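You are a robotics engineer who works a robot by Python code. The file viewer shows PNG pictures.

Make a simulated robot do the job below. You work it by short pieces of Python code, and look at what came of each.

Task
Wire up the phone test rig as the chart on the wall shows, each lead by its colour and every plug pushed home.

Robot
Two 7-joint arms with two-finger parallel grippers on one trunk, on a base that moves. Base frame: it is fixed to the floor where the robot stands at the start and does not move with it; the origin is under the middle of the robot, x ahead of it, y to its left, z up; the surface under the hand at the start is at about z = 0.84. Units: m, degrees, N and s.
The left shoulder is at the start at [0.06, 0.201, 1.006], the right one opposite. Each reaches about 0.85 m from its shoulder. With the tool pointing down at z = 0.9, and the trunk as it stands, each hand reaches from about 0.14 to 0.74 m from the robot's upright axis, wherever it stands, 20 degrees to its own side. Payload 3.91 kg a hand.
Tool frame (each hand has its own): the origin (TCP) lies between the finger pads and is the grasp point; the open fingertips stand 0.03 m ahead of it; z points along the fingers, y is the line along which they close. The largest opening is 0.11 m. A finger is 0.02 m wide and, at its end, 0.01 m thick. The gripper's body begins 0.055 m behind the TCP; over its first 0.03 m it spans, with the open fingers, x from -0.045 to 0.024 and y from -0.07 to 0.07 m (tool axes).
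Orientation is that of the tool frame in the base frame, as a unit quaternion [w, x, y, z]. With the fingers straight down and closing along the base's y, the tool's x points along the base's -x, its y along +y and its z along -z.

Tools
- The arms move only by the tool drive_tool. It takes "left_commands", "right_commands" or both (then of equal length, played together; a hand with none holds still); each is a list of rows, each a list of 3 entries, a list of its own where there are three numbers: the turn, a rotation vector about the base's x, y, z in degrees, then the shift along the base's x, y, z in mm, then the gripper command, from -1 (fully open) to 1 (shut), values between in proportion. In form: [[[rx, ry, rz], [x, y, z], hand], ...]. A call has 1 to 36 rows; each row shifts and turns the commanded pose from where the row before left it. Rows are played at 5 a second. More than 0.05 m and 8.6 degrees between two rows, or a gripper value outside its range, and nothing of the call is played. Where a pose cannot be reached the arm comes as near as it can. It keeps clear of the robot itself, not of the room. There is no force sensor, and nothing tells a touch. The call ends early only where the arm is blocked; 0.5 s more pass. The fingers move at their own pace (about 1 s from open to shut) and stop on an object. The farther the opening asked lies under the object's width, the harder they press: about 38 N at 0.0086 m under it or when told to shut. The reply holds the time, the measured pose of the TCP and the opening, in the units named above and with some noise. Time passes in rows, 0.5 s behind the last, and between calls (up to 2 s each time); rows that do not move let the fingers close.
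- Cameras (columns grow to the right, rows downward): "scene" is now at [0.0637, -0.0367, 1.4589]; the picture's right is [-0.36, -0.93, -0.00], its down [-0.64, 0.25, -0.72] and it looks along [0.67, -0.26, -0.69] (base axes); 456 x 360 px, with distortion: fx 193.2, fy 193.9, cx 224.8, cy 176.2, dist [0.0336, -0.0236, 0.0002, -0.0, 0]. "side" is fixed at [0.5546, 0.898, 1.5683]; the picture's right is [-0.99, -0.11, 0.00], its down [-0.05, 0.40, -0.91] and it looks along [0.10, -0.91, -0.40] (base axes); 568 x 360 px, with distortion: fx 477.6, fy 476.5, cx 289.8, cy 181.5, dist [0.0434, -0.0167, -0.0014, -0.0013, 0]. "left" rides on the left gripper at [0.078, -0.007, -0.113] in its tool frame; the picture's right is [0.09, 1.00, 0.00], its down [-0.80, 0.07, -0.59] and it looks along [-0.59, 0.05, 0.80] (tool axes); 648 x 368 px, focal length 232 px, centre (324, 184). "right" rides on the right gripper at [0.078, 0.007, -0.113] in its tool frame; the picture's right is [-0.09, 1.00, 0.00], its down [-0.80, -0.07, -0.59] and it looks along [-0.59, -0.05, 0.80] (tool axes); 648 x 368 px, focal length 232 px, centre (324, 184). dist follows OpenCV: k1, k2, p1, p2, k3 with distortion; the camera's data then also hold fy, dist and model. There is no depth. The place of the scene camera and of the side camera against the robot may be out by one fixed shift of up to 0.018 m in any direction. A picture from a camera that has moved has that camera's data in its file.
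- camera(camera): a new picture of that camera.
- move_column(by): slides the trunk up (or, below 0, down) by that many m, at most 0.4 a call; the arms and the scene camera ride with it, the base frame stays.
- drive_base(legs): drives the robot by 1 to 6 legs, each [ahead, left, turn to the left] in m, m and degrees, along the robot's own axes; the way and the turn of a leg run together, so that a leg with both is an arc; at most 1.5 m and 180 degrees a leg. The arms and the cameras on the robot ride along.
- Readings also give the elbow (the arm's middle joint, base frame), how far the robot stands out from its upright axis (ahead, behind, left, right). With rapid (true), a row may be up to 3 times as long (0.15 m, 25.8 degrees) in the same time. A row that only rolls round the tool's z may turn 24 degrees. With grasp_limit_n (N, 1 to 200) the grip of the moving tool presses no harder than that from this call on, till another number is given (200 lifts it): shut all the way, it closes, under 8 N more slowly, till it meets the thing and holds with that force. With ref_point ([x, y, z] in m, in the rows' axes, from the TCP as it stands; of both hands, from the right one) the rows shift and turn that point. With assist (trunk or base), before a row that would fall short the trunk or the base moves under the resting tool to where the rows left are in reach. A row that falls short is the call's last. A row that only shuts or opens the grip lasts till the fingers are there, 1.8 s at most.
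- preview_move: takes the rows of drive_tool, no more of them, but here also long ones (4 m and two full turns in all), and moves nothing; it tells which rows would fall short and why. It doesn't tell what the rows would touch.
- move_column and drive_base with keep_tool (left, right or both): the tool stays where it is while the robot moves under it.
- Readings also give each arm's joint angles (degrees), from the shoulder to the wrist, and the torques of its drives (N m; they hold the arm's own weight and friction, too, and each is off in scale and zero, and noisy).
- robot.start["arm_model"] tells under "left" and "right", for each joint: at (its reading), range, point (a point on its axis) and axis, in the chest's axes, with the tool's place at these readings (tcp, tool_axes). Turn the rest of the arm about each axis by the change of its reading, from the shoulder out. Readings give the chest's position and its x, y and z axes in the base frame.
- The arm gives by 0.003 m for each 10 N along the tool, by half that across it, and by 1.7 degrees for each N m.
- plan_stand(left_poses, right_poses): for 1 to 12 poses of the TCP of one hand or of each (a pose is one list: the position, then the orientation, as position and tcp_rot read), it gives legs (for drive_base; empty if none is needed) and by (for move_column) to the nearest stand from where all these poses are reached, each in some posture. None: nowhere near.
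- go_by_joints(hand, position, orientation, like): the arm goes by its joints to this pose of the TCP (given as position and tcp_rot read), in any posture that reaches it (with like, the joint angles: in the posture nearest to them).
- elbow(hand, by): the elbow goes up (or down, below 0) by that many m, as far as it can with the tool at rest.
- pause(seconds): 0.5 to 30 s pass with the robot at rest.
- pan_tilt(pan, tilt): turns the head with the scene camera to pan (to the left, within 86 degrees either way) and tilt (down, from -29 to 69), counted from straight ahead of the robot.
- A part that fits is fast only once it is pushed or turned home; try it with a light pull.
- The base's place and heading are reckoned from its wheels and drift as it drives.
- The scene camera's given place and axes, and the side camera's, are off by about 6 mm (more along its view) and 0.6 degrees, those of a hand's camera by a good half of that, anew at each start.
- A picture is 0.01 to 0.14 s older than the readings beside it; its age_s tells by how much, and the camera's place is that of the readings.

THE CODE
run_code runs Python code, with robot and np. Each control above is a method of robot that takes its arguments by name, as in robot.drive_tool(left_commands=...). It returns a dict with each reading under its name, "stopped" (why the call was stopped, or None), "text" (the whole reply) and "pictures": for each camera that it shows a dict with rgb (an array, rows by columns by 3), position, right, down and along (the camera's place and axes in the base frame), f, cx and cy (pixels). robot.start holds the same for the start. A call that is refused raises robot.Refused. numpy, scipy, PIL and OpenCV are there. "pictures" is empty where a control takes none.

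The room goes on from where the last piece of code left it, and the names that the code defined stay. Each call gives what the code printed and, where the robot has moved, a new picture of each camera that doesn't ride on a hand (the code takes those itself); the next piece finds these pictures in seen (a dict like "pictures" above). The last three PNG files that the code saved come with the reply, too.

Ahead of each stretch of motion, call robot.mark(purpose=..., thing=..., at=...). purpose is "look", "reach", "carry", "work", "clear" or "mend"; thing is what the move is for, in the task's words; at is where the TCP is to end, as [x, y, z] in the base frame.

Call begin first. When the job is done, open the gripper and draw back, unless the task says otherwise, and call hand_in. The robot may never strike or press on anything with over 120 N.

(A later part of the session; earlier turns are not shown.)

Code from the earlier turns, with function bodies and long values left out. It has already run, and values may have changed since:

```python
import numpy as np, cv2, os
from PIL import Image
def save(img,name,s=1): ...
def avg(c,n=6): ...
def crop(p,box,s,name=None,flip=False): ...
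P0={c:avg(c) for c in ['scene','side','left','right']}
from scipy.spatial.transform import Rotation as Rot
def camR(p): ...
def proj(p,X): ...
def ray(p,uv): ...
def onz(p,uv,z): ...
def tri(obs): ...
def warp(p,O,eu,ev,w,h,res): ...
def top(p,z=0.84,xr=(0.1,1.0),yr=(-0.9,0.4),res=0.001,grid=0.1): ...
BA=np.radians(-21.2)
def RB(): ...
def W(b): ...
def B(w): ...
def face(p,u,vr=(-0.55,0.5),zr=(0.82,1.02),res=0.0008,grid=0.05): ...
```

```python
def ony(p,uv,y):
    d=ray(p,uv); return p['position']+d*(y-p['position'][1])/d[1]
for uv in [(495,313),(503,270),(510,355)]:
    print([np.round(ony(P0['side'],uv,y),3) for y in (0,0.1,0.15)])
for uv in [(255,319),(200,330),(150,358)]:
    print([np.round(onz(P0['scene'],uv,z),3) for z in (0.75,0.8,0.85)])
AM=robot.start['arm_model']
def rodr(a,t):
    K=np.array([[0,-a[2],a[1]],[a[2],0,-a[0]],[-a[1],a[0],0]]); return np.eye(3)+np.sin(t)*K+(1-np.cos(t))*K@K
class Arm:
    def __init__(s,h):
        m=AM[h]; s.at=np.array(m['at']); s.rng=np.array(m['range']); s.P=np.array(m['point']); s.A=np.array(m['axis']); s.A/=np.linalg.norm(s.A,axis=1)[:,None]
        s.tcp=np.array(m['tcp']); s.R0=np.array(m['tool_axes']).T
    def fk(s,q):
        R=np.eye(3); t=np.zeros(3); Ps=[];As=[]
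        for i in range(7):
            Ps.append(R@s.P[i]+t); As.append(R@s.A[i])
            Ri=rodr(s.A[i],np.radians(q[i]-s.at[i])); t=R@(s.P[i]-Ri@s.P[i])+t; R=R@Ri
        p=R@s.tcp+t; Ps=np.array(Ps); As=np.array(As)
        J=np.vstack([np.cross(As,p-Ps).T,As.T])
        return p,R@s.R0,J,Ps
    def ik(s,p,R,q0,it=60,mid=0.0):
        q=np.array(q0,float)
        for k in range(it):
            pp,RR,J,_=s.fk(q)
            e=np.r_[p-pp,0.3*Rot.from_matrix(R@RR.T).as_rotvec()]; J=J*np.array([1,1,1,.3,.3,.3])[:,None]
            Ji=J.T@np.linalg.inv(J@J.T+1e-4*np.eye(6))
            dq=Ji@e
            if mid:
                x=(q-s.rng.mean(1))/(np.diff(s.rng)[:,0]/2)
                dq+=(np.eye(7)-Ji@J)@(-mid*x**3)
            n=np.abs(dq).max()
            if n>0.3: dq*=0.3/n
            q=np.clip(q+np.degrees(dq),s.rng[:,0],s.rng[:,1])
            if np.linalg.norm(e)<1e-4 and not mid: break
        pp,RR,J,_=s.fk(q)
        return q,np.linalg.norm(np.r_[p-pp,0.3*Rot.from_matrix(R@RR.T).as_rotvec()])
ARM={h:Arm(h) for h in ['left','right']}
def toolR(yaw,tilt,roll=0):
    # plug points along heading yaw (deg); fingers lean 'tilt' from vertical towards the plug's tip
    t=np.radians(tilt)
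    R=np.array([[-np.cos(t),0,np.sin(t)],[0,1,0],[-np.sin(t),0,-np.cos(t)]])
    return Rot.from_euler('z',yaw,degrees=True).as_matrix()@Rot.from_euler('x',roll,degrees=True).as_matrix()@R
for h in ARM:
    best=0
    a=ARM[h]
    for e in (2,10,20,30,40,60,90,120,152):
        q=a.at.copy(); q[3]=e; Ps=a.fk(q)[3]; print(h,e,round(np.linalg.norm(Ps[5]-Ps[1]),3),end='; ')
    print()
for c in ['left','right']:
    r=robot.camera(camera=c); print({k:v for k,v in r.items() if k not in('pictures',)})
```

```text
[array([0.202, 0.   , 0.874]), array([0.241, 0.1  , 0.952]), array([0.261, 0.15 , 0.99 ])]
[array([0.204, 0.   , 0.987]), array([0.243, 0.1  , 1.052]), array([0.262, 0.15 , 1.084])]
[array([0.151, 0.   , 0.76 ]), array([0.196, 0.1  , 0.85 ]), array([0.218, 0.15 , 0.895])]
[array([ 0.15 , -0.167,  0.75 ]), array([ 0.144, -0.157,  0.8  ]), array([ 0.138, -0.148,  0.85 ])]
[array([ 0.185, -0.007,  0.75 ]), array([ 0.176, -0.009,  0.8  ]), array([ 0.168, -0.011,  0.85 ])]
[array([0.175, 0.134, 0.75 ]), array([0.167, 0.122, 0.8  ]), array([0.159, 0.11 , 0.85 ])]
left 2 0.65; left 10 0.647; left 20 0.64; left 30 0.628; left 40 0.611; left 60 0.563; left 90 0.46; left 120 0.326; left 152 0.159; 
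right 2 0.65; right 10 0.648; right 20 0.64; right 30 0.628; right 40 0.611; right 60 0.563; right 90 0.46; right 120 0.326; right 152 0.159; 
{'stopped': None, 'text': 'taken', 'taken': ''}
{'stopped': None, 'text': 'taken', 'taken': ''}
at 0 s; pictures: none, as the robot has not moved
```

```python
plugs0={'red1':(0.668,-0.513,-108),'red2':(0.62,-0.493,-108),'orC':(0.633,-0.363,74),'orA':(0.587,-0.34,70),'blC':(0.478,-0.152,68),'blA':(0.43,-0.13,68),
'bk1':(0.61,-0.235,-81),'bk2':(0.56,-0.245,-81),'ye1':(0.725,-0.1,-27),'ye2':(0.75,-0.045,-35),'gy1':(0.80,0.025,0),'gy2':(0.80,0.07,8),'pu1':(0.478,-0.385,123),'pu2':(0.418,-0.415,115),
'whC':(0.345,-0.535,180),'whA':(0.345,-0.595,180),'gn1':(0.46,-0.69,-90),'gn2':(0.52,-0.69,-90)}
T={}
for k,(x,y,a) in plugs0.items():
    b=B([x,y,0.845]); T[k]=(b,a+21.2)
S0={'sPLUS':(0.41,0.868),'sMINUS':(0.35,0.868),'sUSB':(0.26,0.868),'VOLTS':(0.34,0.95),'COMMON':(0.27,0.95),'jPLUS':(0.155,0.868),'jMINUS':(0.105,0.868),'PROBE':(0.052,0.868),'GROUND':(0,0.868),'jDATA':(-0.053,0.868),'AUDIO':(-0.103,0.868),'pPOWER':(-0.188,0.868),'BOARD':(-0.242,0.868),'SCREEN':(-0.296,0.868),'OUT':(-0.35,0.868),'INPUT':(-0.228,0.95),'tDATA':(-0.45,0.868),'tPOWER':(-0.52,0.868)}
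for k,(v,z) in S0.items(): T[k]=(np.array([0.895-0.012,v,z]),0)
u0=0.175
print(' '*30,[ -0.15,-0.1,-0.05,0,0.05,0.1])
for k,(b,a) in T.items():
    R=toolR(a,30); wr=b-R[:,2]*(0.205+0.025)
    s='%-7s %5.2f %5.2f %4.0f '%(k,b[0],b[1],a)
    for h,sy in (('L',0.201),('R',-0.201)):
        s+=' | '+h+' '+' '.join('%.2f'%np.linalg.norm(wr-np.array([u0+0.06,v0+sy,1.03])) for v0 in (-0.15,-0.1,-0.05,0,0.05,0.1))
    print(s)
def topb(p,z=0.84,ur=(0.36,1.0),vr=(-0.65,0.55),res=0.001,grid=0.1):
    w=int(round((vr[1]-vr[0])/res)); h=int(round((ur[1]-ur[0])/res))
    im=warp(p,W([ur[1],vr[1],z]),W([0,-1,0]),W([-1,0,0]),w,h,res)
    if grid:
        for v in np.arange(np.ceil(vr[0]/grid)*grid,vr[1],grid):
            c=int(round((vr[1]-v)/res)); cv2.line(im,(c,0),(c,8),(0,255,255),1); cv2.putText(im,'%.3g'%round(v,3),(c+2,18),0,0.4,(0,255,255),1)
            for u in np.arange(np.ceil(ur[0]/grid)*grid,ur[1],grid):
                cv2.drawMarker(im,(c,int(round((ur[1]-u)/res))),(0,255,255),cv2.MARKER_CROSS,5,1)
        for u in np.arange(np.ceil(ur[0]/grid)*grid,ur[1],grid):
            c=int(round((ur[1]-u)/res)); cv2.line(im,(0,c),(8,c),(0,255,255),1); cv2.putText(im,'%.3g'%round(u,3),(10,c+3),0,0.4,(0,255,255),1)
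    return im
save(topb(P0['side']),'a.png')
crop(P0['left'],(270,100,410,230),9,'b.png',flip=True)
crop(P0['right'],(180,95,390,225),6,'c.png',flip=True)
```

```text
[-0.15, -0.1, -0.05, 0, 0.05, 0.1]
red1     0.81 -0.24  -87  | L 0.59 0.61 0.63 0.65 0.68 0.71 | R 0.61 0.59 0.58 0.57 0.57 0.57
red2     0.76 -0.24  -87  | L 0.54 0.56 0.58 0.61 0.64 0.67 | R 0.56 0.55 0.53 0.52 0.52 0.52
orC      0.72 -0.11   95  | L 0.57 0.59 0.62 0.65 0.69 0.72 | R 0.51 0.50 0.50 0.50 0.50 0.51
orA      0.67 -0.10   91  | L 0.51 0.54 0.57 0.61 0.64 0.68 | R 0.46 0.45 0.44 0.44 0.44 0.45
blC      0.50  0.03   89  | L 0.30 0.32 0.35 0.39 0.43 0.47 | R 0.38 0.34 0.31 0.29 0.27 0.26
blA      0.45  0.03   89  | L 0.25 0.28 0.31 0.35 0.39 0.44 | R 0.34 0.31 0.27 0.24 0.22 0.21
bk1      0.65  0.00  -60  | L 0.36 0.36 0.36 0.37 0.39 0.41 | R 0.58 0.54 0.50 0.47 0.44 0.41
bk2      0.61 -0.03  -60  | L 0.32 0.32 0.33 0.34 0.36 0.39 | R 0.53 0.49 0.45 0.42 0.39 0.36
ye1      0.71  0.17   -6  | L 0.39 0.37 0.36 0.36 0.37 0.38 | R 0.64 0.60 0.56 0.53 0.49 0.46
ye2      0.72  0.23  -14  | L 0.42 0.40 0.38 0.37 0.37 0.37 | R 0.71 0.67 0.63 0.59 0.55 0.51
gy1      0.74  0.31   21  | L 0.45 0.43 0.41 0.40 0.40 0.40 | R 0.74 0.70 0.65 0.62 0.58 0.54
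gy2      0.72  0.35   29  | L 0.46 0.43 0.41 0.40 0.39 0.39 | R 0.76 0.71 0.67 0.63 0.59 0.56
pu1      0.58 -0.19  144  | L 0.54 0.57 0.60 0.63 0.67 0.71 | R 0.45 0.45 0.44 0.45 0.46 0.47
pu2      0.54 -0.24  136  | L 0.53 0.57 0.61 0.65 0.69 0.73 | R 0.39 0.39 0.39 0.40 0.42 0.44
whC      0.52 -0.37  201  | L 0.55 0.58 0.62 0.66 0.70 0.74 | R 0.39 0.39 0.40 0.41 0.43 0.45
whA      0.54 -0.43  201  | L 0.60 0.64 0.68 0.72 0.76 0.80 | R 0.41 0.42 0.43 0.45 0.47 0.50
gn1      0.68 -0.48  -69  | L 0.58 0.62 0.66 0.70 0.74 0.78 | R 0.40 0.41 0.42 0.44 0.46 0.48
gn2      0.73 -0.46  -69  | L 0.61 0.64 0.68 0.71 0.75 0.79 | R 0.46 0.46 0.47 0.48 0.50 0.52
sPLUS    0.88  0.41    0  | L 0.64 0.62 0.59 0.57 0.56 0.55 | R 0.93 0.89 0.85 0.81 0.77 0.74
sMINUS   0.88  0.35    0  | L 0.61 0.59 0.57 0.55 0.54 0.54 | R 0.88 0.84 0.80 0.77 0.73 0.70
sUSB     0.88  0.26    0  | L 0.57 0.56 0.55 0.54 0.53 0.54 | R 0.81 0.77 0.74 0.71 0.67 0.64
VOLTS    0.88  0.34    0  | L 0.62 0.60 0.58 0.56 0.55 0.55 | R 0.88 0.84 0.80 0.77 0.73 0.70
COMMON   0.88  0.27    0  | L 0.59 0.57 0.56 0.55 0.55 0.55 | R 0.83 0.79 0.75 0.72 0.69 0.66
jPLUS    0.88  0.15    0  | L 0.54 0.54 0.53 0.54 0.54 0.55 | R 0.74 0.70 0.67 0.64 0.62 0.59
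jMINUS   0.88  0.10    0  | L 0.54 0.53 0.54 0.54 0.55 0.57 | R 0.70 0.67 0.64 0.62 0.59 0.57
PROBE    0.88  0.05    0  | L 0.53 0.54 0.54 0.55 0.57 0.59 | R 0.67 0.64 0.61 0.59 0.57 0.56
GROUND   0.88  0.00    0  | L 0.54 0.54 0.56 0.57 0.59 0.61 | R 0.64 0.61 0.59 0.57 0.56 0.54
jDATA    0.88 -0.05    0  | L 0.54 0.56 0.57 0.59 0.61 0.64 | R 0.61 0.59 0.57 0.55 0.54 0.54
AUDIO    0.88 -0.10    0  | L 0.56 0.57 0.59 0.61 0.64 0.67 | R 0.59 0.57 0.55 0.54 0.54 0.53
pPOWER   0.88 -0.19    0  | L 0.59 0.61 0.63 0.66 0.69 0.72 | R 0.56 0.55 0.54 0.53 0.54 0.54
BOARD    0.88 -0.24    0  | L 0.61 0.63 0.66 0.69 0.73 0.76 | R 0.55 0.54 0.53 0.54 0.54 0.55
SCREEN   0.88 -0.30    0  | L 0.64 0.67 0.70 0.73 0.76 0.80 | R 0.54 0.53 0.54 0.54 0.55 0.57
OUT      0.88 -0.35    0  | L 0.67 0.70 0.73 0.77 0.80 0.84 | R 0.53 0.54 0.54 0.55 0.57 0.59
INPUT    0.88 -0.23    0  | L 0.61 0.64 0.66 0.69 0.73 0.76 | R 0.56 0.55 0.55 0.55 0.55 0.56
tDATA    0.88 -0.45    0  | L 0.73 0.77 0.80 0.84 0.88 0.92 | R 0.54 0.55 0.57 0.59 0.61 0.64
tPOWER   0.88 -0.52    0  | L 0.78 0.82 0.86 0.90 0.94 0.98 | R 0.56 0.58 0.60 0.62 0.65 0.68
at 0 s; pictures: a.png, b.png, c.png
```

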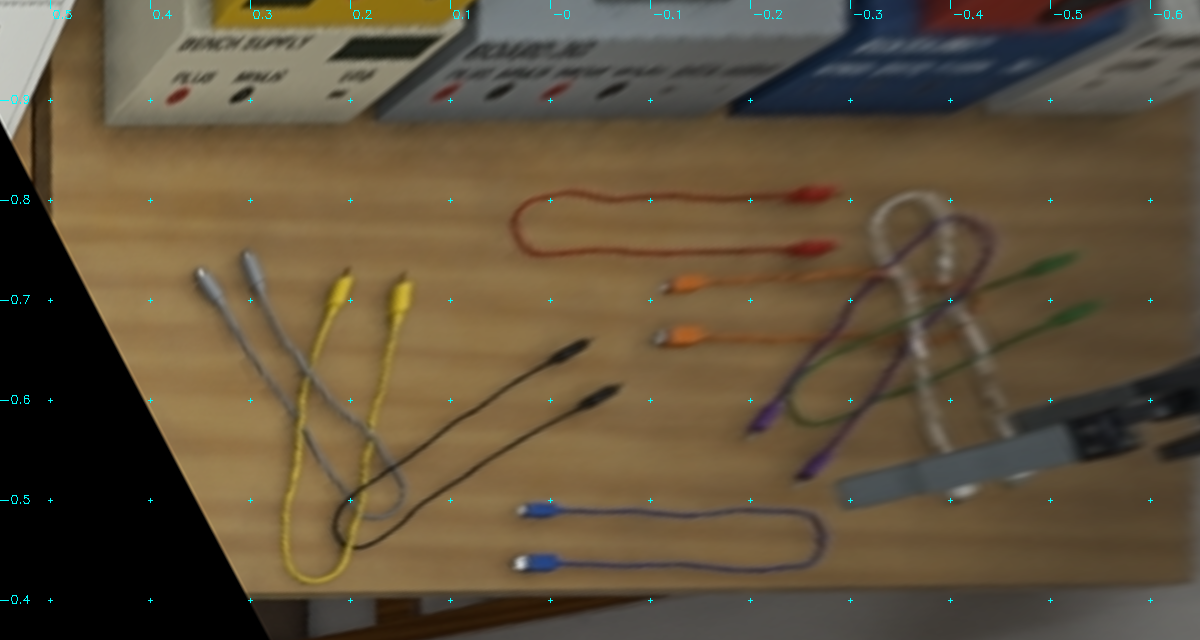

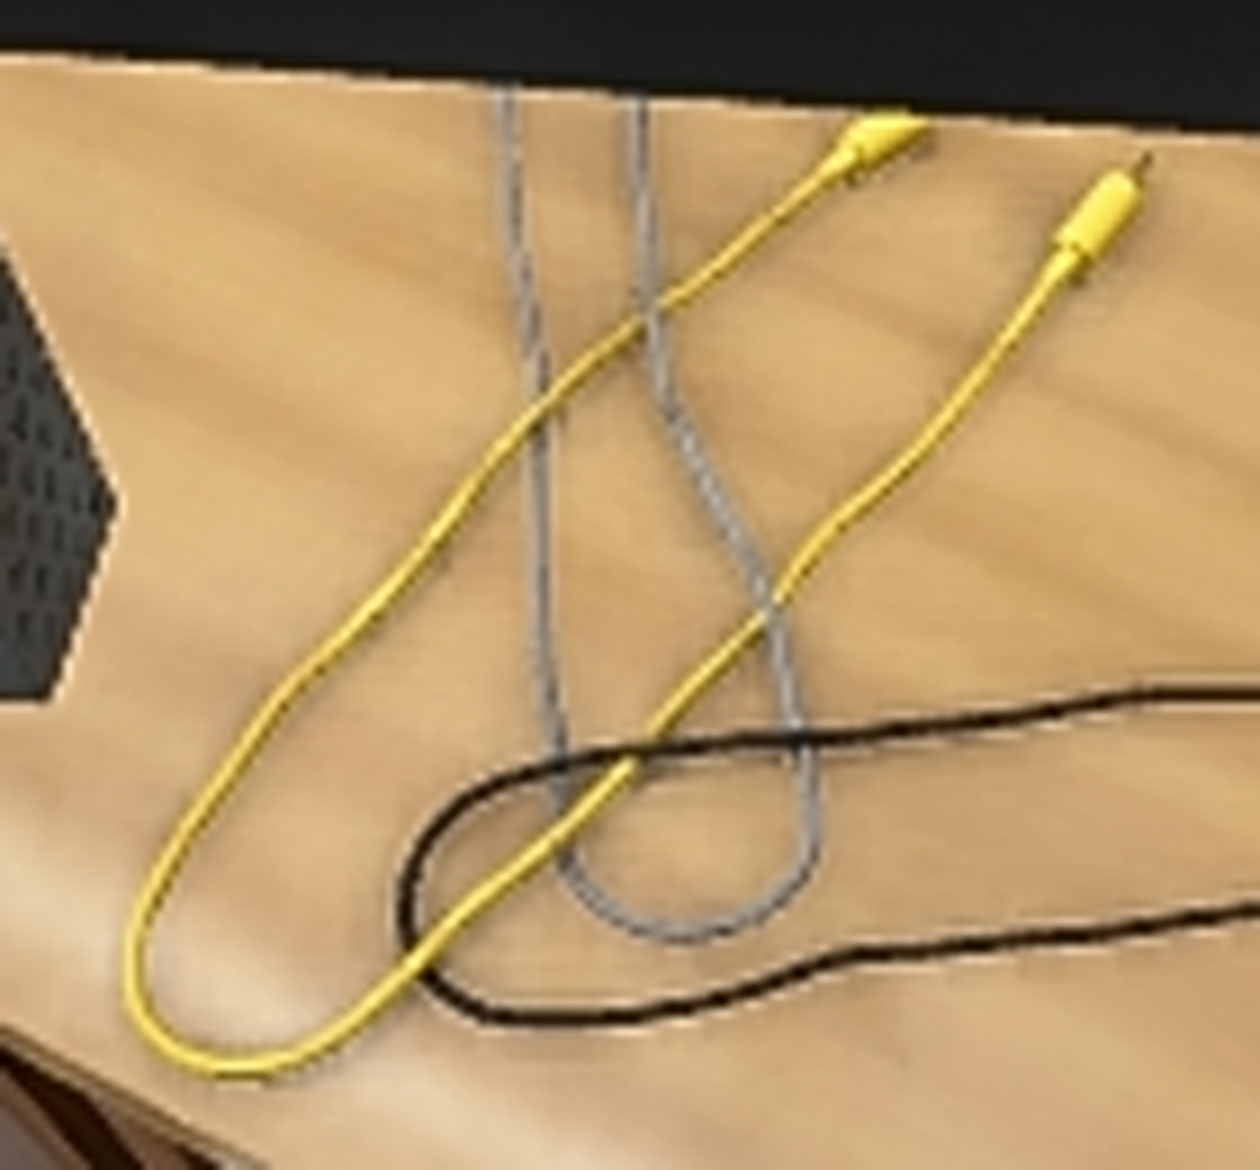

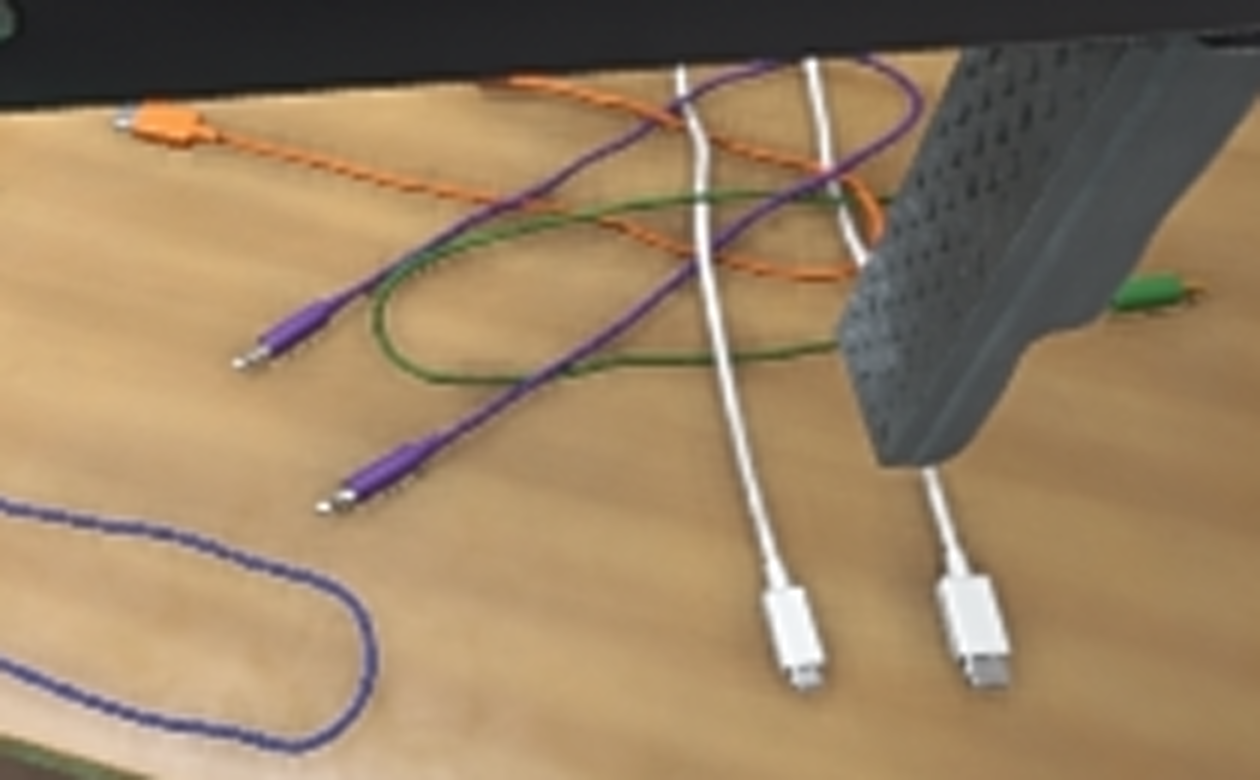

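```python
for c,pts in [('left',[(200,1),(370,93),(494,161)]),('right',[(108,18),(300,71),(640,175)])]:
    X=np.array([onz(P0[c],uv,0.84) for uv in pts]); print(c,np.round(B(X),3))
print('corner',B(onz(P0['right'],(108,18),0.84)),B(onz(P0['right'],(152,225),0.84)))
print('wall foot',[np.round(B(onz(P0['right'],uv,0.0)),3) for uv in [(239,2),(238,35)]])
print('wall foot scene',[np.round(B(onz(P0['scene'],uv,0.0)),3) for uv in [(319,291),(326,315)]])
save(np.vstack([topb(P0['left']),topb(P0['right'])]),'a.png')
save(topb(P0['scene']),'b.png')
```

```text
left [[ 0.42  -0.065  0.84 ]
 [ 0.42   0.204  0.84 ]
 [ 0.422  0.493  0.84 ]]
right [[ 0.426 -0.612  0.84 ]
 [ 0.417 -0.32   0.84 ]
 [ 0.413  0.456  0.84 ]]
corner [ 0.42640385 -0.61240633  0.84      ] [ 0.88921973 -0.61264051  0.84      ]
wall foot [array([ 0.398, -0.663,  0.   ]), array([ 0.521, -0.659,  0.   ])]
wall foot scene [array([ 0.489, -0.642,  0.   ]), array([ 0.357, -0.639,  0.   ])]
at 0 s; pictures: a.png, b.png
```

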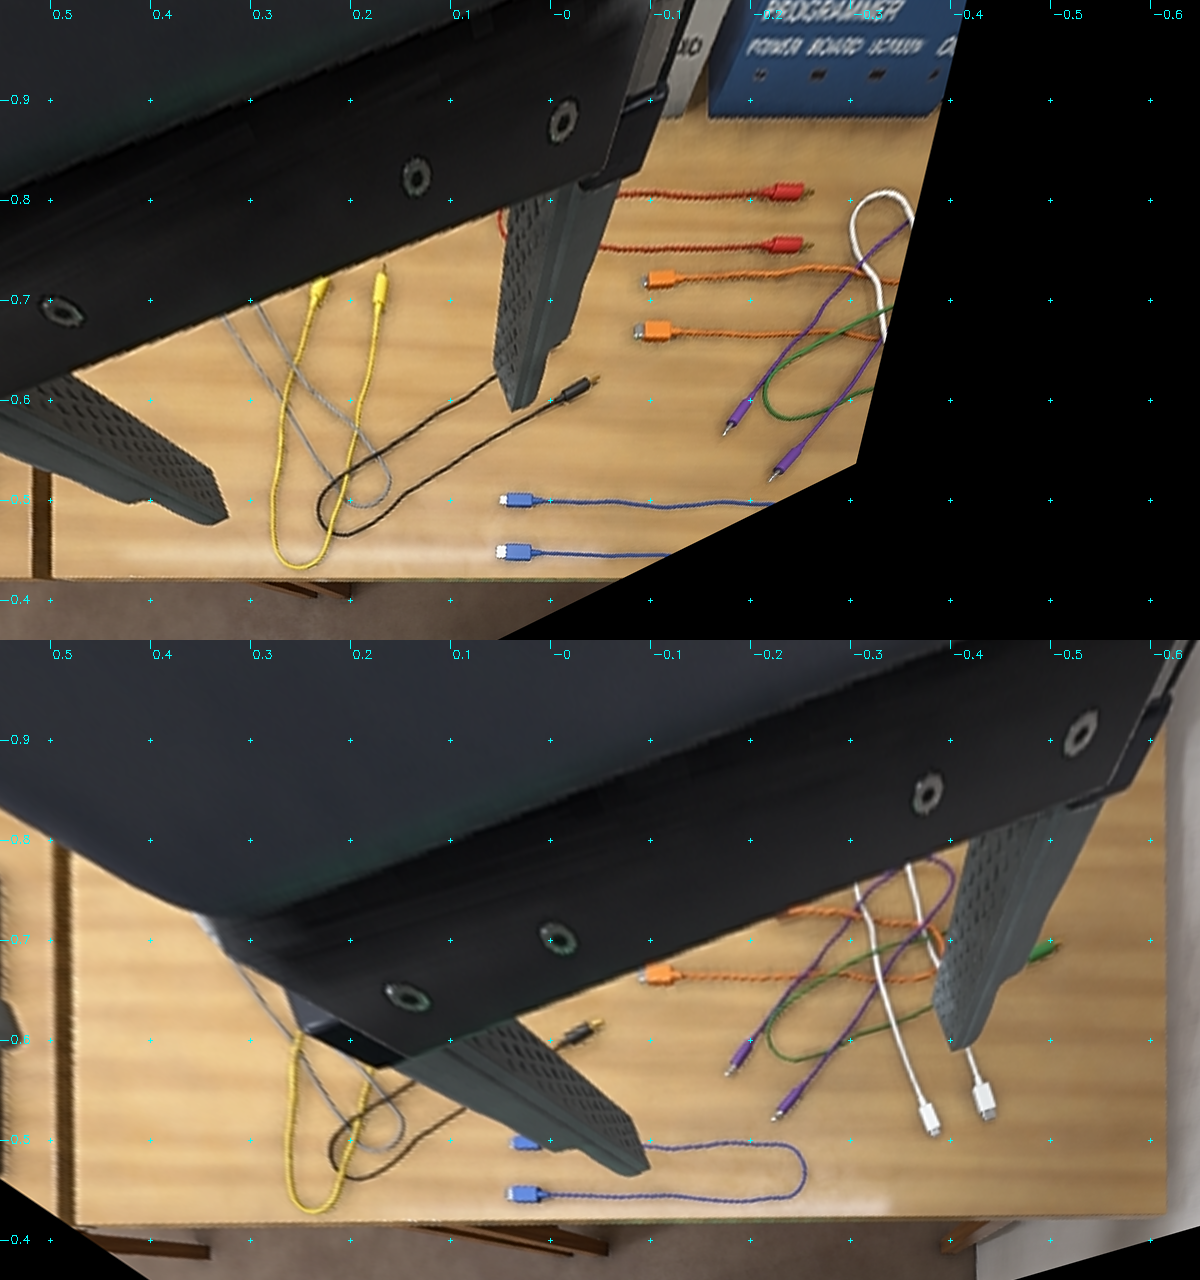

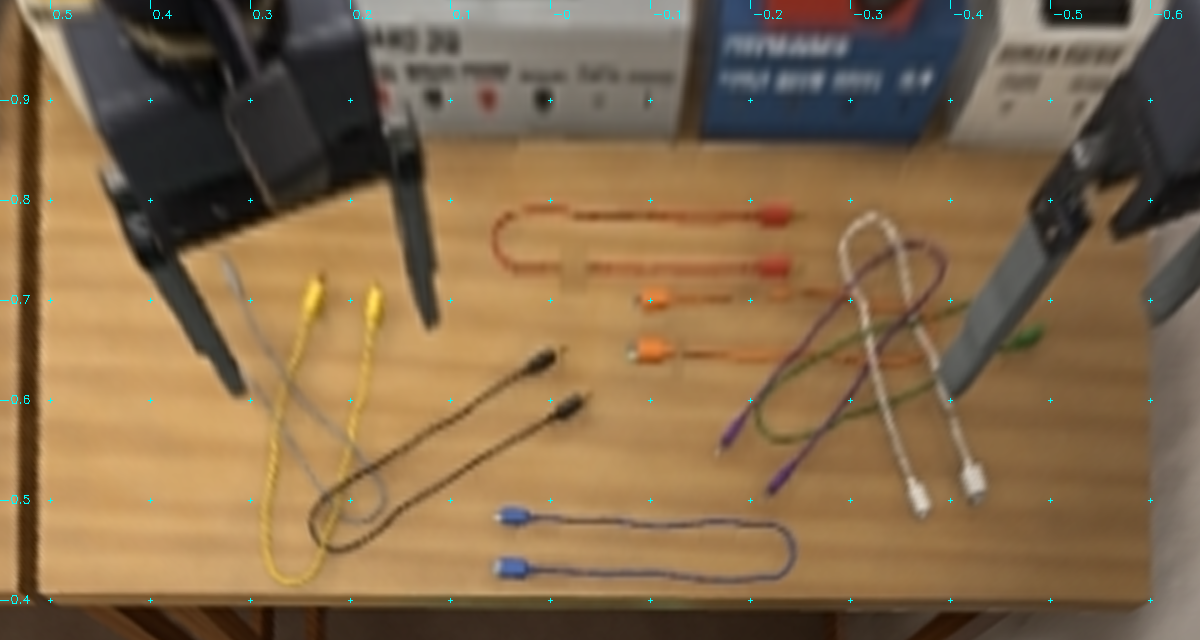

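```python
def path_ik(h,q0,p0,R0,p1,yaw0,yaw1,t0,t1,n=20):
    a=ARM[h]; q=np.array(q0,float); worst=0
    for s in np.linspace(0,1,n)[1:]:
        q,e=a.ik(p0+(p1-p0)*s,toolR(yaw0+(yaw1-yaw0)*s,t0+(t1-t0)*s),q,it=12,mid=0.05); worst=max(worst,e)
    return q,worst
ch=np.array([0.195,0,1.0086])
for k,(b,a) in T.items():
    s='%-7s'%k
    for h in ['left','right']:
        A=ARM[h]; p0=A.tcp; res=[]
        for aa in ([a,a-360] if abs(a)>120 else [a]):
            R=toolR(aa,30); p1=b-R[:,2]*0.025-ch
            q,e=path_ik(h,A.at,p0,A.R0,p1,0,aa,0,30,n=10)
            el=A.fk(q)[3][3]+ch
            res.append('%4.0f e=%.3f %s'%(aa,e,np.round(q).astype(int)) if e<0.01 else '-')
        s+=' | '+h[0]+' '+' ; '.join(res)
    print(s)
```

```text
red1    | l  -87 e=0.000 [-26  87  22  23 -15  65 -55] | r  -87 e=0.000 [ -9  59  -1  63 -51  74 118]
red2    | l  -87 e=0.000 [-24  76  23  49 -18  52 -48] | r  -87 e=0.000 [ -8  52   3  79 -55  72 126]
orC     | l   95 e=0.000 [-46  92 -35  19  -1 105 132] | r   95 e=0.000 [ 17  47  24  85  -9  54 -88]
orA     | l   91 e=0.000 [-58  82 -36  48   0  90 131] | r   91 e=0.000 [ 17  39  22 100  -6  44 -86]
blC     | l   89 e=0.000 [-77  56 -36 109  -5  60 137] | r   89 e=0.000 [ -5  33  26 130 -20  15 -45]
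blA     | l   89 e=0.000 [-83  52 -33 116  -4  58 143] | r   89 e=0.000 [-13  30  23 139 -23   8 -34]
bk1     | l  -60 e=0.000 [ -7  37  13 113 -23  15 -25] | r  -60 e=0.000 [-30  57  15  91 -60  74 138]
bk2     | l  -60 e=0.000 [-17  36   8 120 -29  10 -11] | r  -60 e=0.000 [-27  52  20 103 -63  73 145]
ye1     | l   -6 e=0.000 [-27  34 -27 116 -40   6  36] | r   -6 e=0.000 [-37  66  18  75 -70  57  94]
ye2     | l  -14 e=0.000 [ -1  28  -8 114 -26   9  -1] | r  -14 e=0.000 [-44  77  16  55 -63  67  93]
gy1     | l   21 e=0.000 [-18  35 -34 108 -37  11  45] | r   21 e=0.000 [-42  83  23  43 -63  56  55]
gy2     | l   29 e=0.000 [-16  34 -37 109 -38  11  50] | r   29 e=0.000 [-45  88  27  35 -61  56  44]
pu1     | l - ; -216 e=0.000 [ -37   88   33   33  -36  109 -155] | r  144 e=0.000 [  15   38   15   98  -12   70 -136] ; -
pu2     | l - ; -224 e=0.000 [ -47   94   34   24  -36  113 -159] | r  136 e=0.000 [  18   29    5  107   -6   66 -142] ; -
whC     | l - ; -159 e=0.001 [-53 101  37   6 -19  97 -99] | r - ; -159 e=0.000 [ 25  29  10 106 -41  75 171]
whA     | l - ; - | r - ; -159 e=0.000 [ 25  31   4  96 -41  76 161]
gn1     | l - | r  -69 e=0.000 [ 15  30  -7 100 -66  39  96]
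gn2     | l - | r  -69 e=0.000 [ 11  37  -8  89 -60  43  93]
sPLUS   | l    0 e=0.000 [ 17  47  -4  62  -6  36 -20] | r -
sMINUS  | l    0 e=0.000 [  9  46  -6  68 -11  32 -10] | r -
sUSB    | l    0 e=0.000 [ -2  47 -10  74 -18  29   5] | r -
VOLTS   | l    0 e=0.000 [  4  40  -9  64  -9  43 -10] | r -
COMMON  | l    0 e=0.000 [ -4  41 -11  69 -14  41   1] | r -
jPLUS   | l    0 e=0.000 [-15  51 -14  74 -23  30  21] | r    0 e=0.000 [-30  82  17  30 -56  62  51]
jMINUS  | l    0 e=0.000 [-21  54 -15  72 -24  31  27] | r    0 e=0.000 [-25  74  16  45 -58  56  54]
PROBE   | l    0 e=0.000 [-26  58 -16  68 -25  34  33] | r    0 e=0.000 [-20  67  14  55 -58  51  54]
GROUND  | l    0 e=0.000 [-30  62 -16  63 -25  38  37] | r    0 e=0.000 [-16  62  13  63 -58  46  52]
jDATA   | l    0 e=0.000 [-34  68 -15  55 -24  42  41] | r    0 e=0.000 [-11  57  12  68 -56  43  49]
AUDIO   | l    0 e=0.000 [-36  74 -15  45 -24  48  43] | r    0 e=0.000 [ -7  54  10  72 -54  39  44]
pPOWER  | l    0 e=0.000 [-38  92 -13  10 -22  67  41] | r    0 e=0.000 [  1  49   8  75 -48  35  32]
BOARD   | l - | r    0 e=0.000 [  7  47   8  74 -42  33  22]
SCREEN  | l - | r    0 e=0.000 [ 12  46   8  72 -35  33  11]
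OUT     | l - | r    0 e=0.000 [ 17  46   7  68 -28  34   0]
INPUT   | l - | r    0 e=0.000 [  5  42  13  70 -40  45  20]
tDATA   | l - | r    0 e=0.000 [ 26  49   7  56 -15  41 -20]
tPOWER  | l - | r    0 e=0.000 [ 31  54   6  42  -8  49 -31]
at 0 s; pictures: none, as the robot has not moved
```

```python
robot.mark(purpose='reach',thing='phone test rig',at=list(np.round(W([0.195+0.442,-0.042,1.121]),3)))
r=robot.drive_base(legs=[[0,0,-21.2],[0.195,0,0]])
print(r['text'])
r=robot.pan_tilt(pan=0,tilt=52)
print(r['text'])
```

```text
t: 2.8
left_position: [0.5735, -0.2741, 1.1221]
left_tcp_rot: [0.0, 0.19, 0.982, 0.0]
left_opening: 0.1099
left_joint angles: [-44.1, 36.7, -5.0, 63.5, -12.3, 92.9, 40.5]
left_joint torques: [-3.04, -10.77, 1.49, -7.29, -0.09, -0.04, -0.09]
left_elbow: [0.4292, 0.0015, 1.3101]
right_position: [0.2807, -0.5534, 1.1564]
right_tcp_rot: [0.0, 0.191, 0.982, 0.001]
right_opening: 0.1101
right_joint angles: [27.1, -13.1, 6.2, 89.2, -17.4, 96.2, -24.0]
right_joint torques: [-1.81, -4.94, 1.87, -7.44, -0.03, -0.15, 0.03]
right_elbow: [0.0624, -0.3287, 1.3269]
trunk travel left (down, up): [-0.45, 0.14]
robot x, y, heading: [0.1776, -0.0685, -22.0]
stands out: [0.495, 0.287, 0.299, 0.478]
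chest position: [0.1798, -0.0716, 1.0086]
chest axes: [[0.9273, -0.3743, 0.0], [0.3743, 0.9273, 0.0004], [-0.0001, -0.0004, 1.0]]
head pan, tilt: [-21.2, 43.7]
t: 4.0
left_position: [0.5743, -0.2748, 1.122]
left_tcp_rot: [-0.001, 0.19, 0.982, 0.001]
left_opening: 0.1099
left_joint angles: [-44.1, 36.8, -5.0, 63.3, -12.3, 93.0, 40.4]
left_joint torques: [-3.86, -11.19, 1.83, -7.11, -0.09, 0.01, 0.02]
left_elbow: [0.4269, 0.0025, 1.3097]
right_position: [0.2814, -0.552, 1.1589]
right_tcp_rot: [-0.001, 0.191, 0.982, 0.001]
right_opening: 0.1101
right_joint angles: [27.1, -13.0, 6.3, 89.0, -17.4, 96.3, -24.0]
right_joint torques: [-1.3, -6.01, 1.81, -7.3, -0.04, -0.05, 0.03]
right_elbow: [0.0657, -0.3294, 1.3284]
trunk travel left (down, up): [-0.45, 0.14]
robot x, y, heading: [0.1776, -0.0684, -22.0]
stands out: [0.496, 0.287, 0.299, 0.478]
chest position: [0.1802, -0.0718, 1.0086]
chest axes: [[0.9273, -0.3742, -0.0006], [0.3742, 0.9273, 0.0005], [0.0004, -0.0006, 1.0]]
head pan, tilt: [0.0, 52.1]
at 4 s; pictures: scene, side
```

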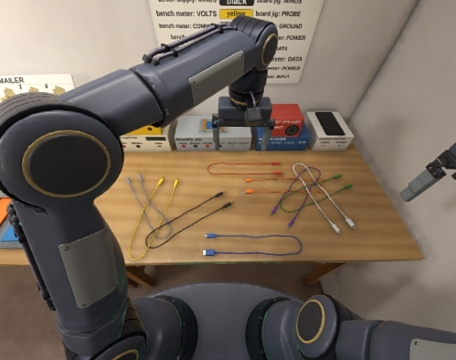

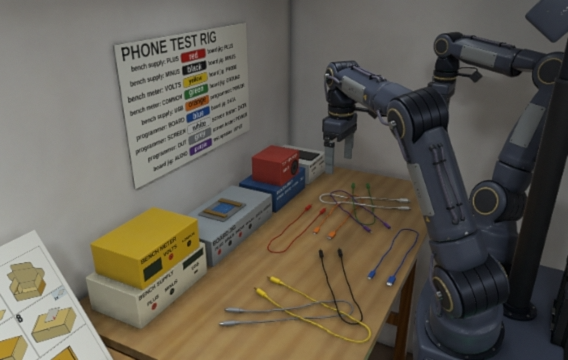

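```python
for c in ['left','right']:
    ps=[robot.camera(camera=c)['pictures'][c] for i in range(8)]
    print(c,np.round([p['position'] for p in ps],4).tolist()); print(np.round([p['along'] for p in ps],4).tolist())
    print('img noise',np.std([p['rgb'].astype(float) for p in ps],0).mean())
P1={c:avg(c) for c in ['scene','side','left','right']}
crop(P1['left'],(0,0,648,368),2,'a.png',flip=True)
crop(P1['right'],(0,0,648,368),2,'b.png',flip=True)
save(topb(P1['scene']),'c.png')
```

```text
left [[0.5, -0.2506, 1.2361], [0.5, -0.2506, 1.2361], [0.5, -0.2506, 1.2361], [0.5, -0.2506, 1.2361], [0.5, -0.2506, 1.2361], [0.5, -0.2506, 1.2361], [0.5, -0.2506, 1.2361], [0.5, -0.2506, 1.2361]]
[[0.5693, -0.172, -0.804], [0.5693, -0.172, -0.804], [0.5693, -0.172, -0.804], [0.5693, -0.172, -0.804], [0.5693, -0.172, -0.804], [0.5693, -0.172, -0.804], [0.5693, -0.172, -0.804], [0.5693, -0.172, -0.804]]
img noise 5.721882482402959
right [[0.2114, -0.518, 1.2713], [0.2114, -0.518, 1.2713], [0.2114, -0.518, 1.2713], [0.2114, -0.518, 1.2713], [0.2114, -0.518, 1.2713], [0.2114, -0.518, 1.2713], [0.2114, -0.518, 1.2713], [0.2114, -0.518, 1.2713]]
[[0.5296, -0.2684, -0.8047], [0.5296, -0.2684, -0.8047], [0.5296, -0.2684, -0.8047], [0.5296, -0.2684, -0.8047], [0.5296, -0.2684, -0.8047], [0.5296, -0.2684, -0.8047], [0.5296, -0.2684, -0.8047], [0.5296, -0.2684, -0.8047]]
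img noise 4.101440805136263
at 4 s; pictures: a.png, b.png, c.png
```

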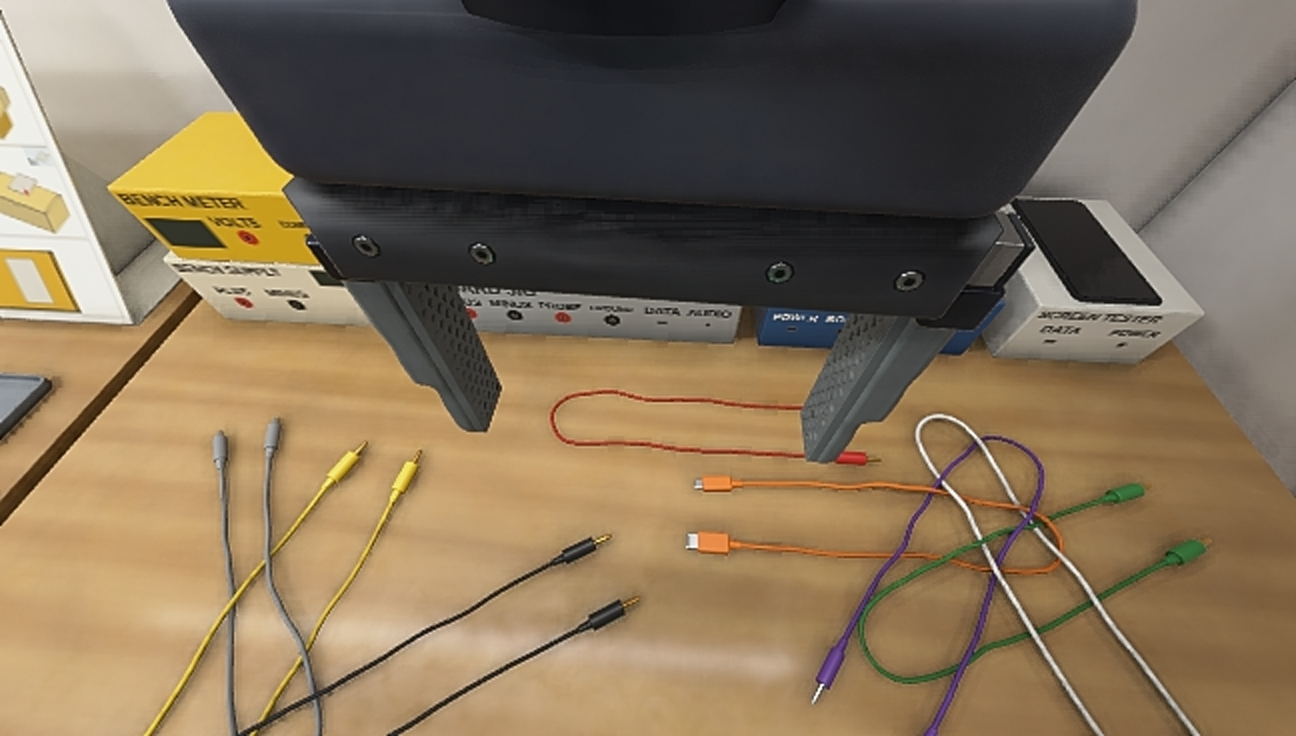

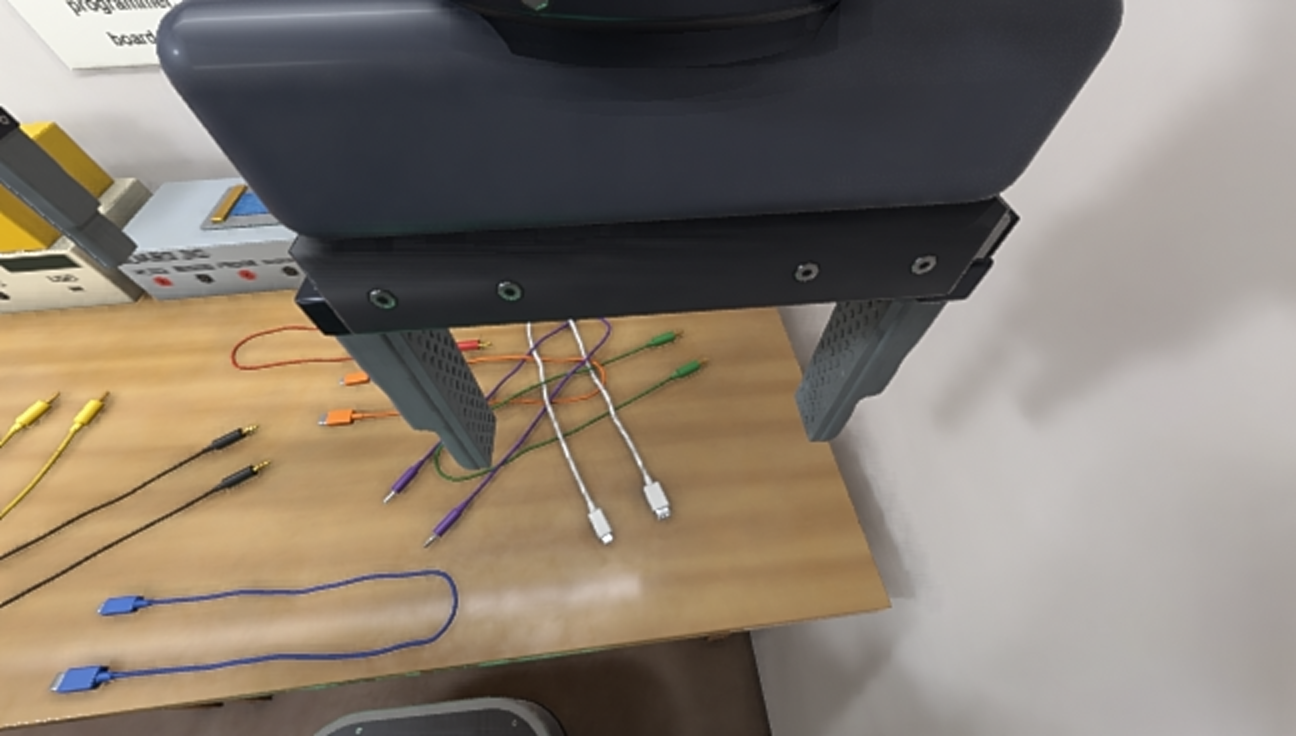

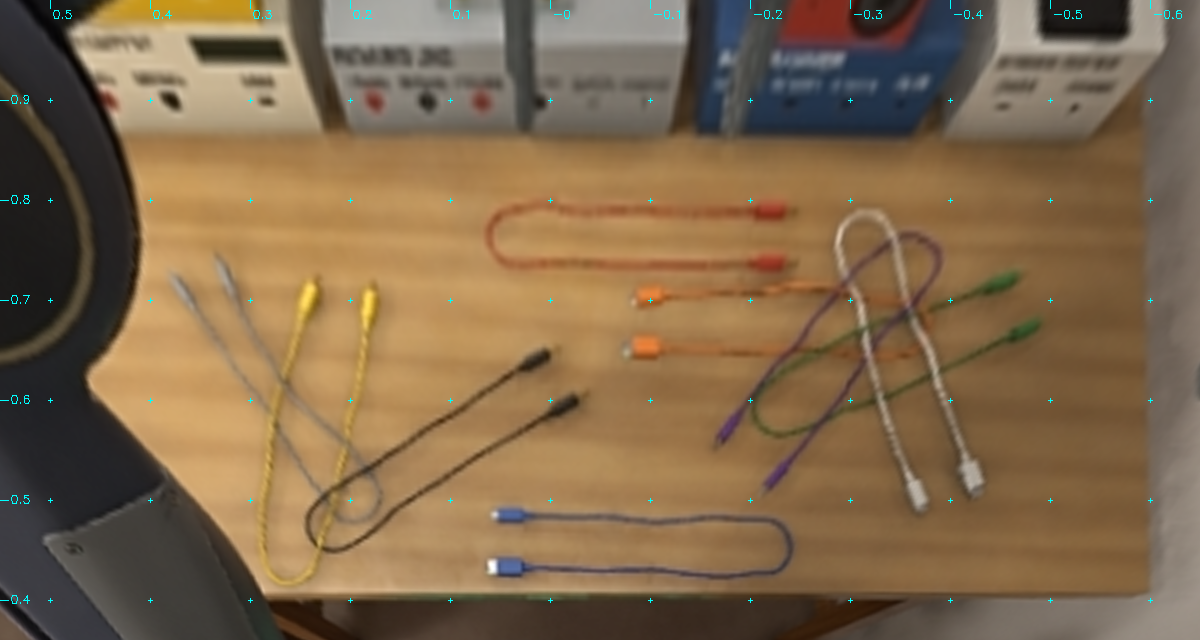

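```python
P1['left']=avg('left',20); P1['right']=avg('right',12)
crop(P1['left'],(35,0,250,170),6,'a.png',flip=True)
crop(P1['right'],(280,85,470,215),7,'b.png',flip=True)
crop(P1['left'],(250,20,560,240),4,'c.png',flip=True)
```

```text
at 4 s; pictures: a.png, b.png, c.png
```

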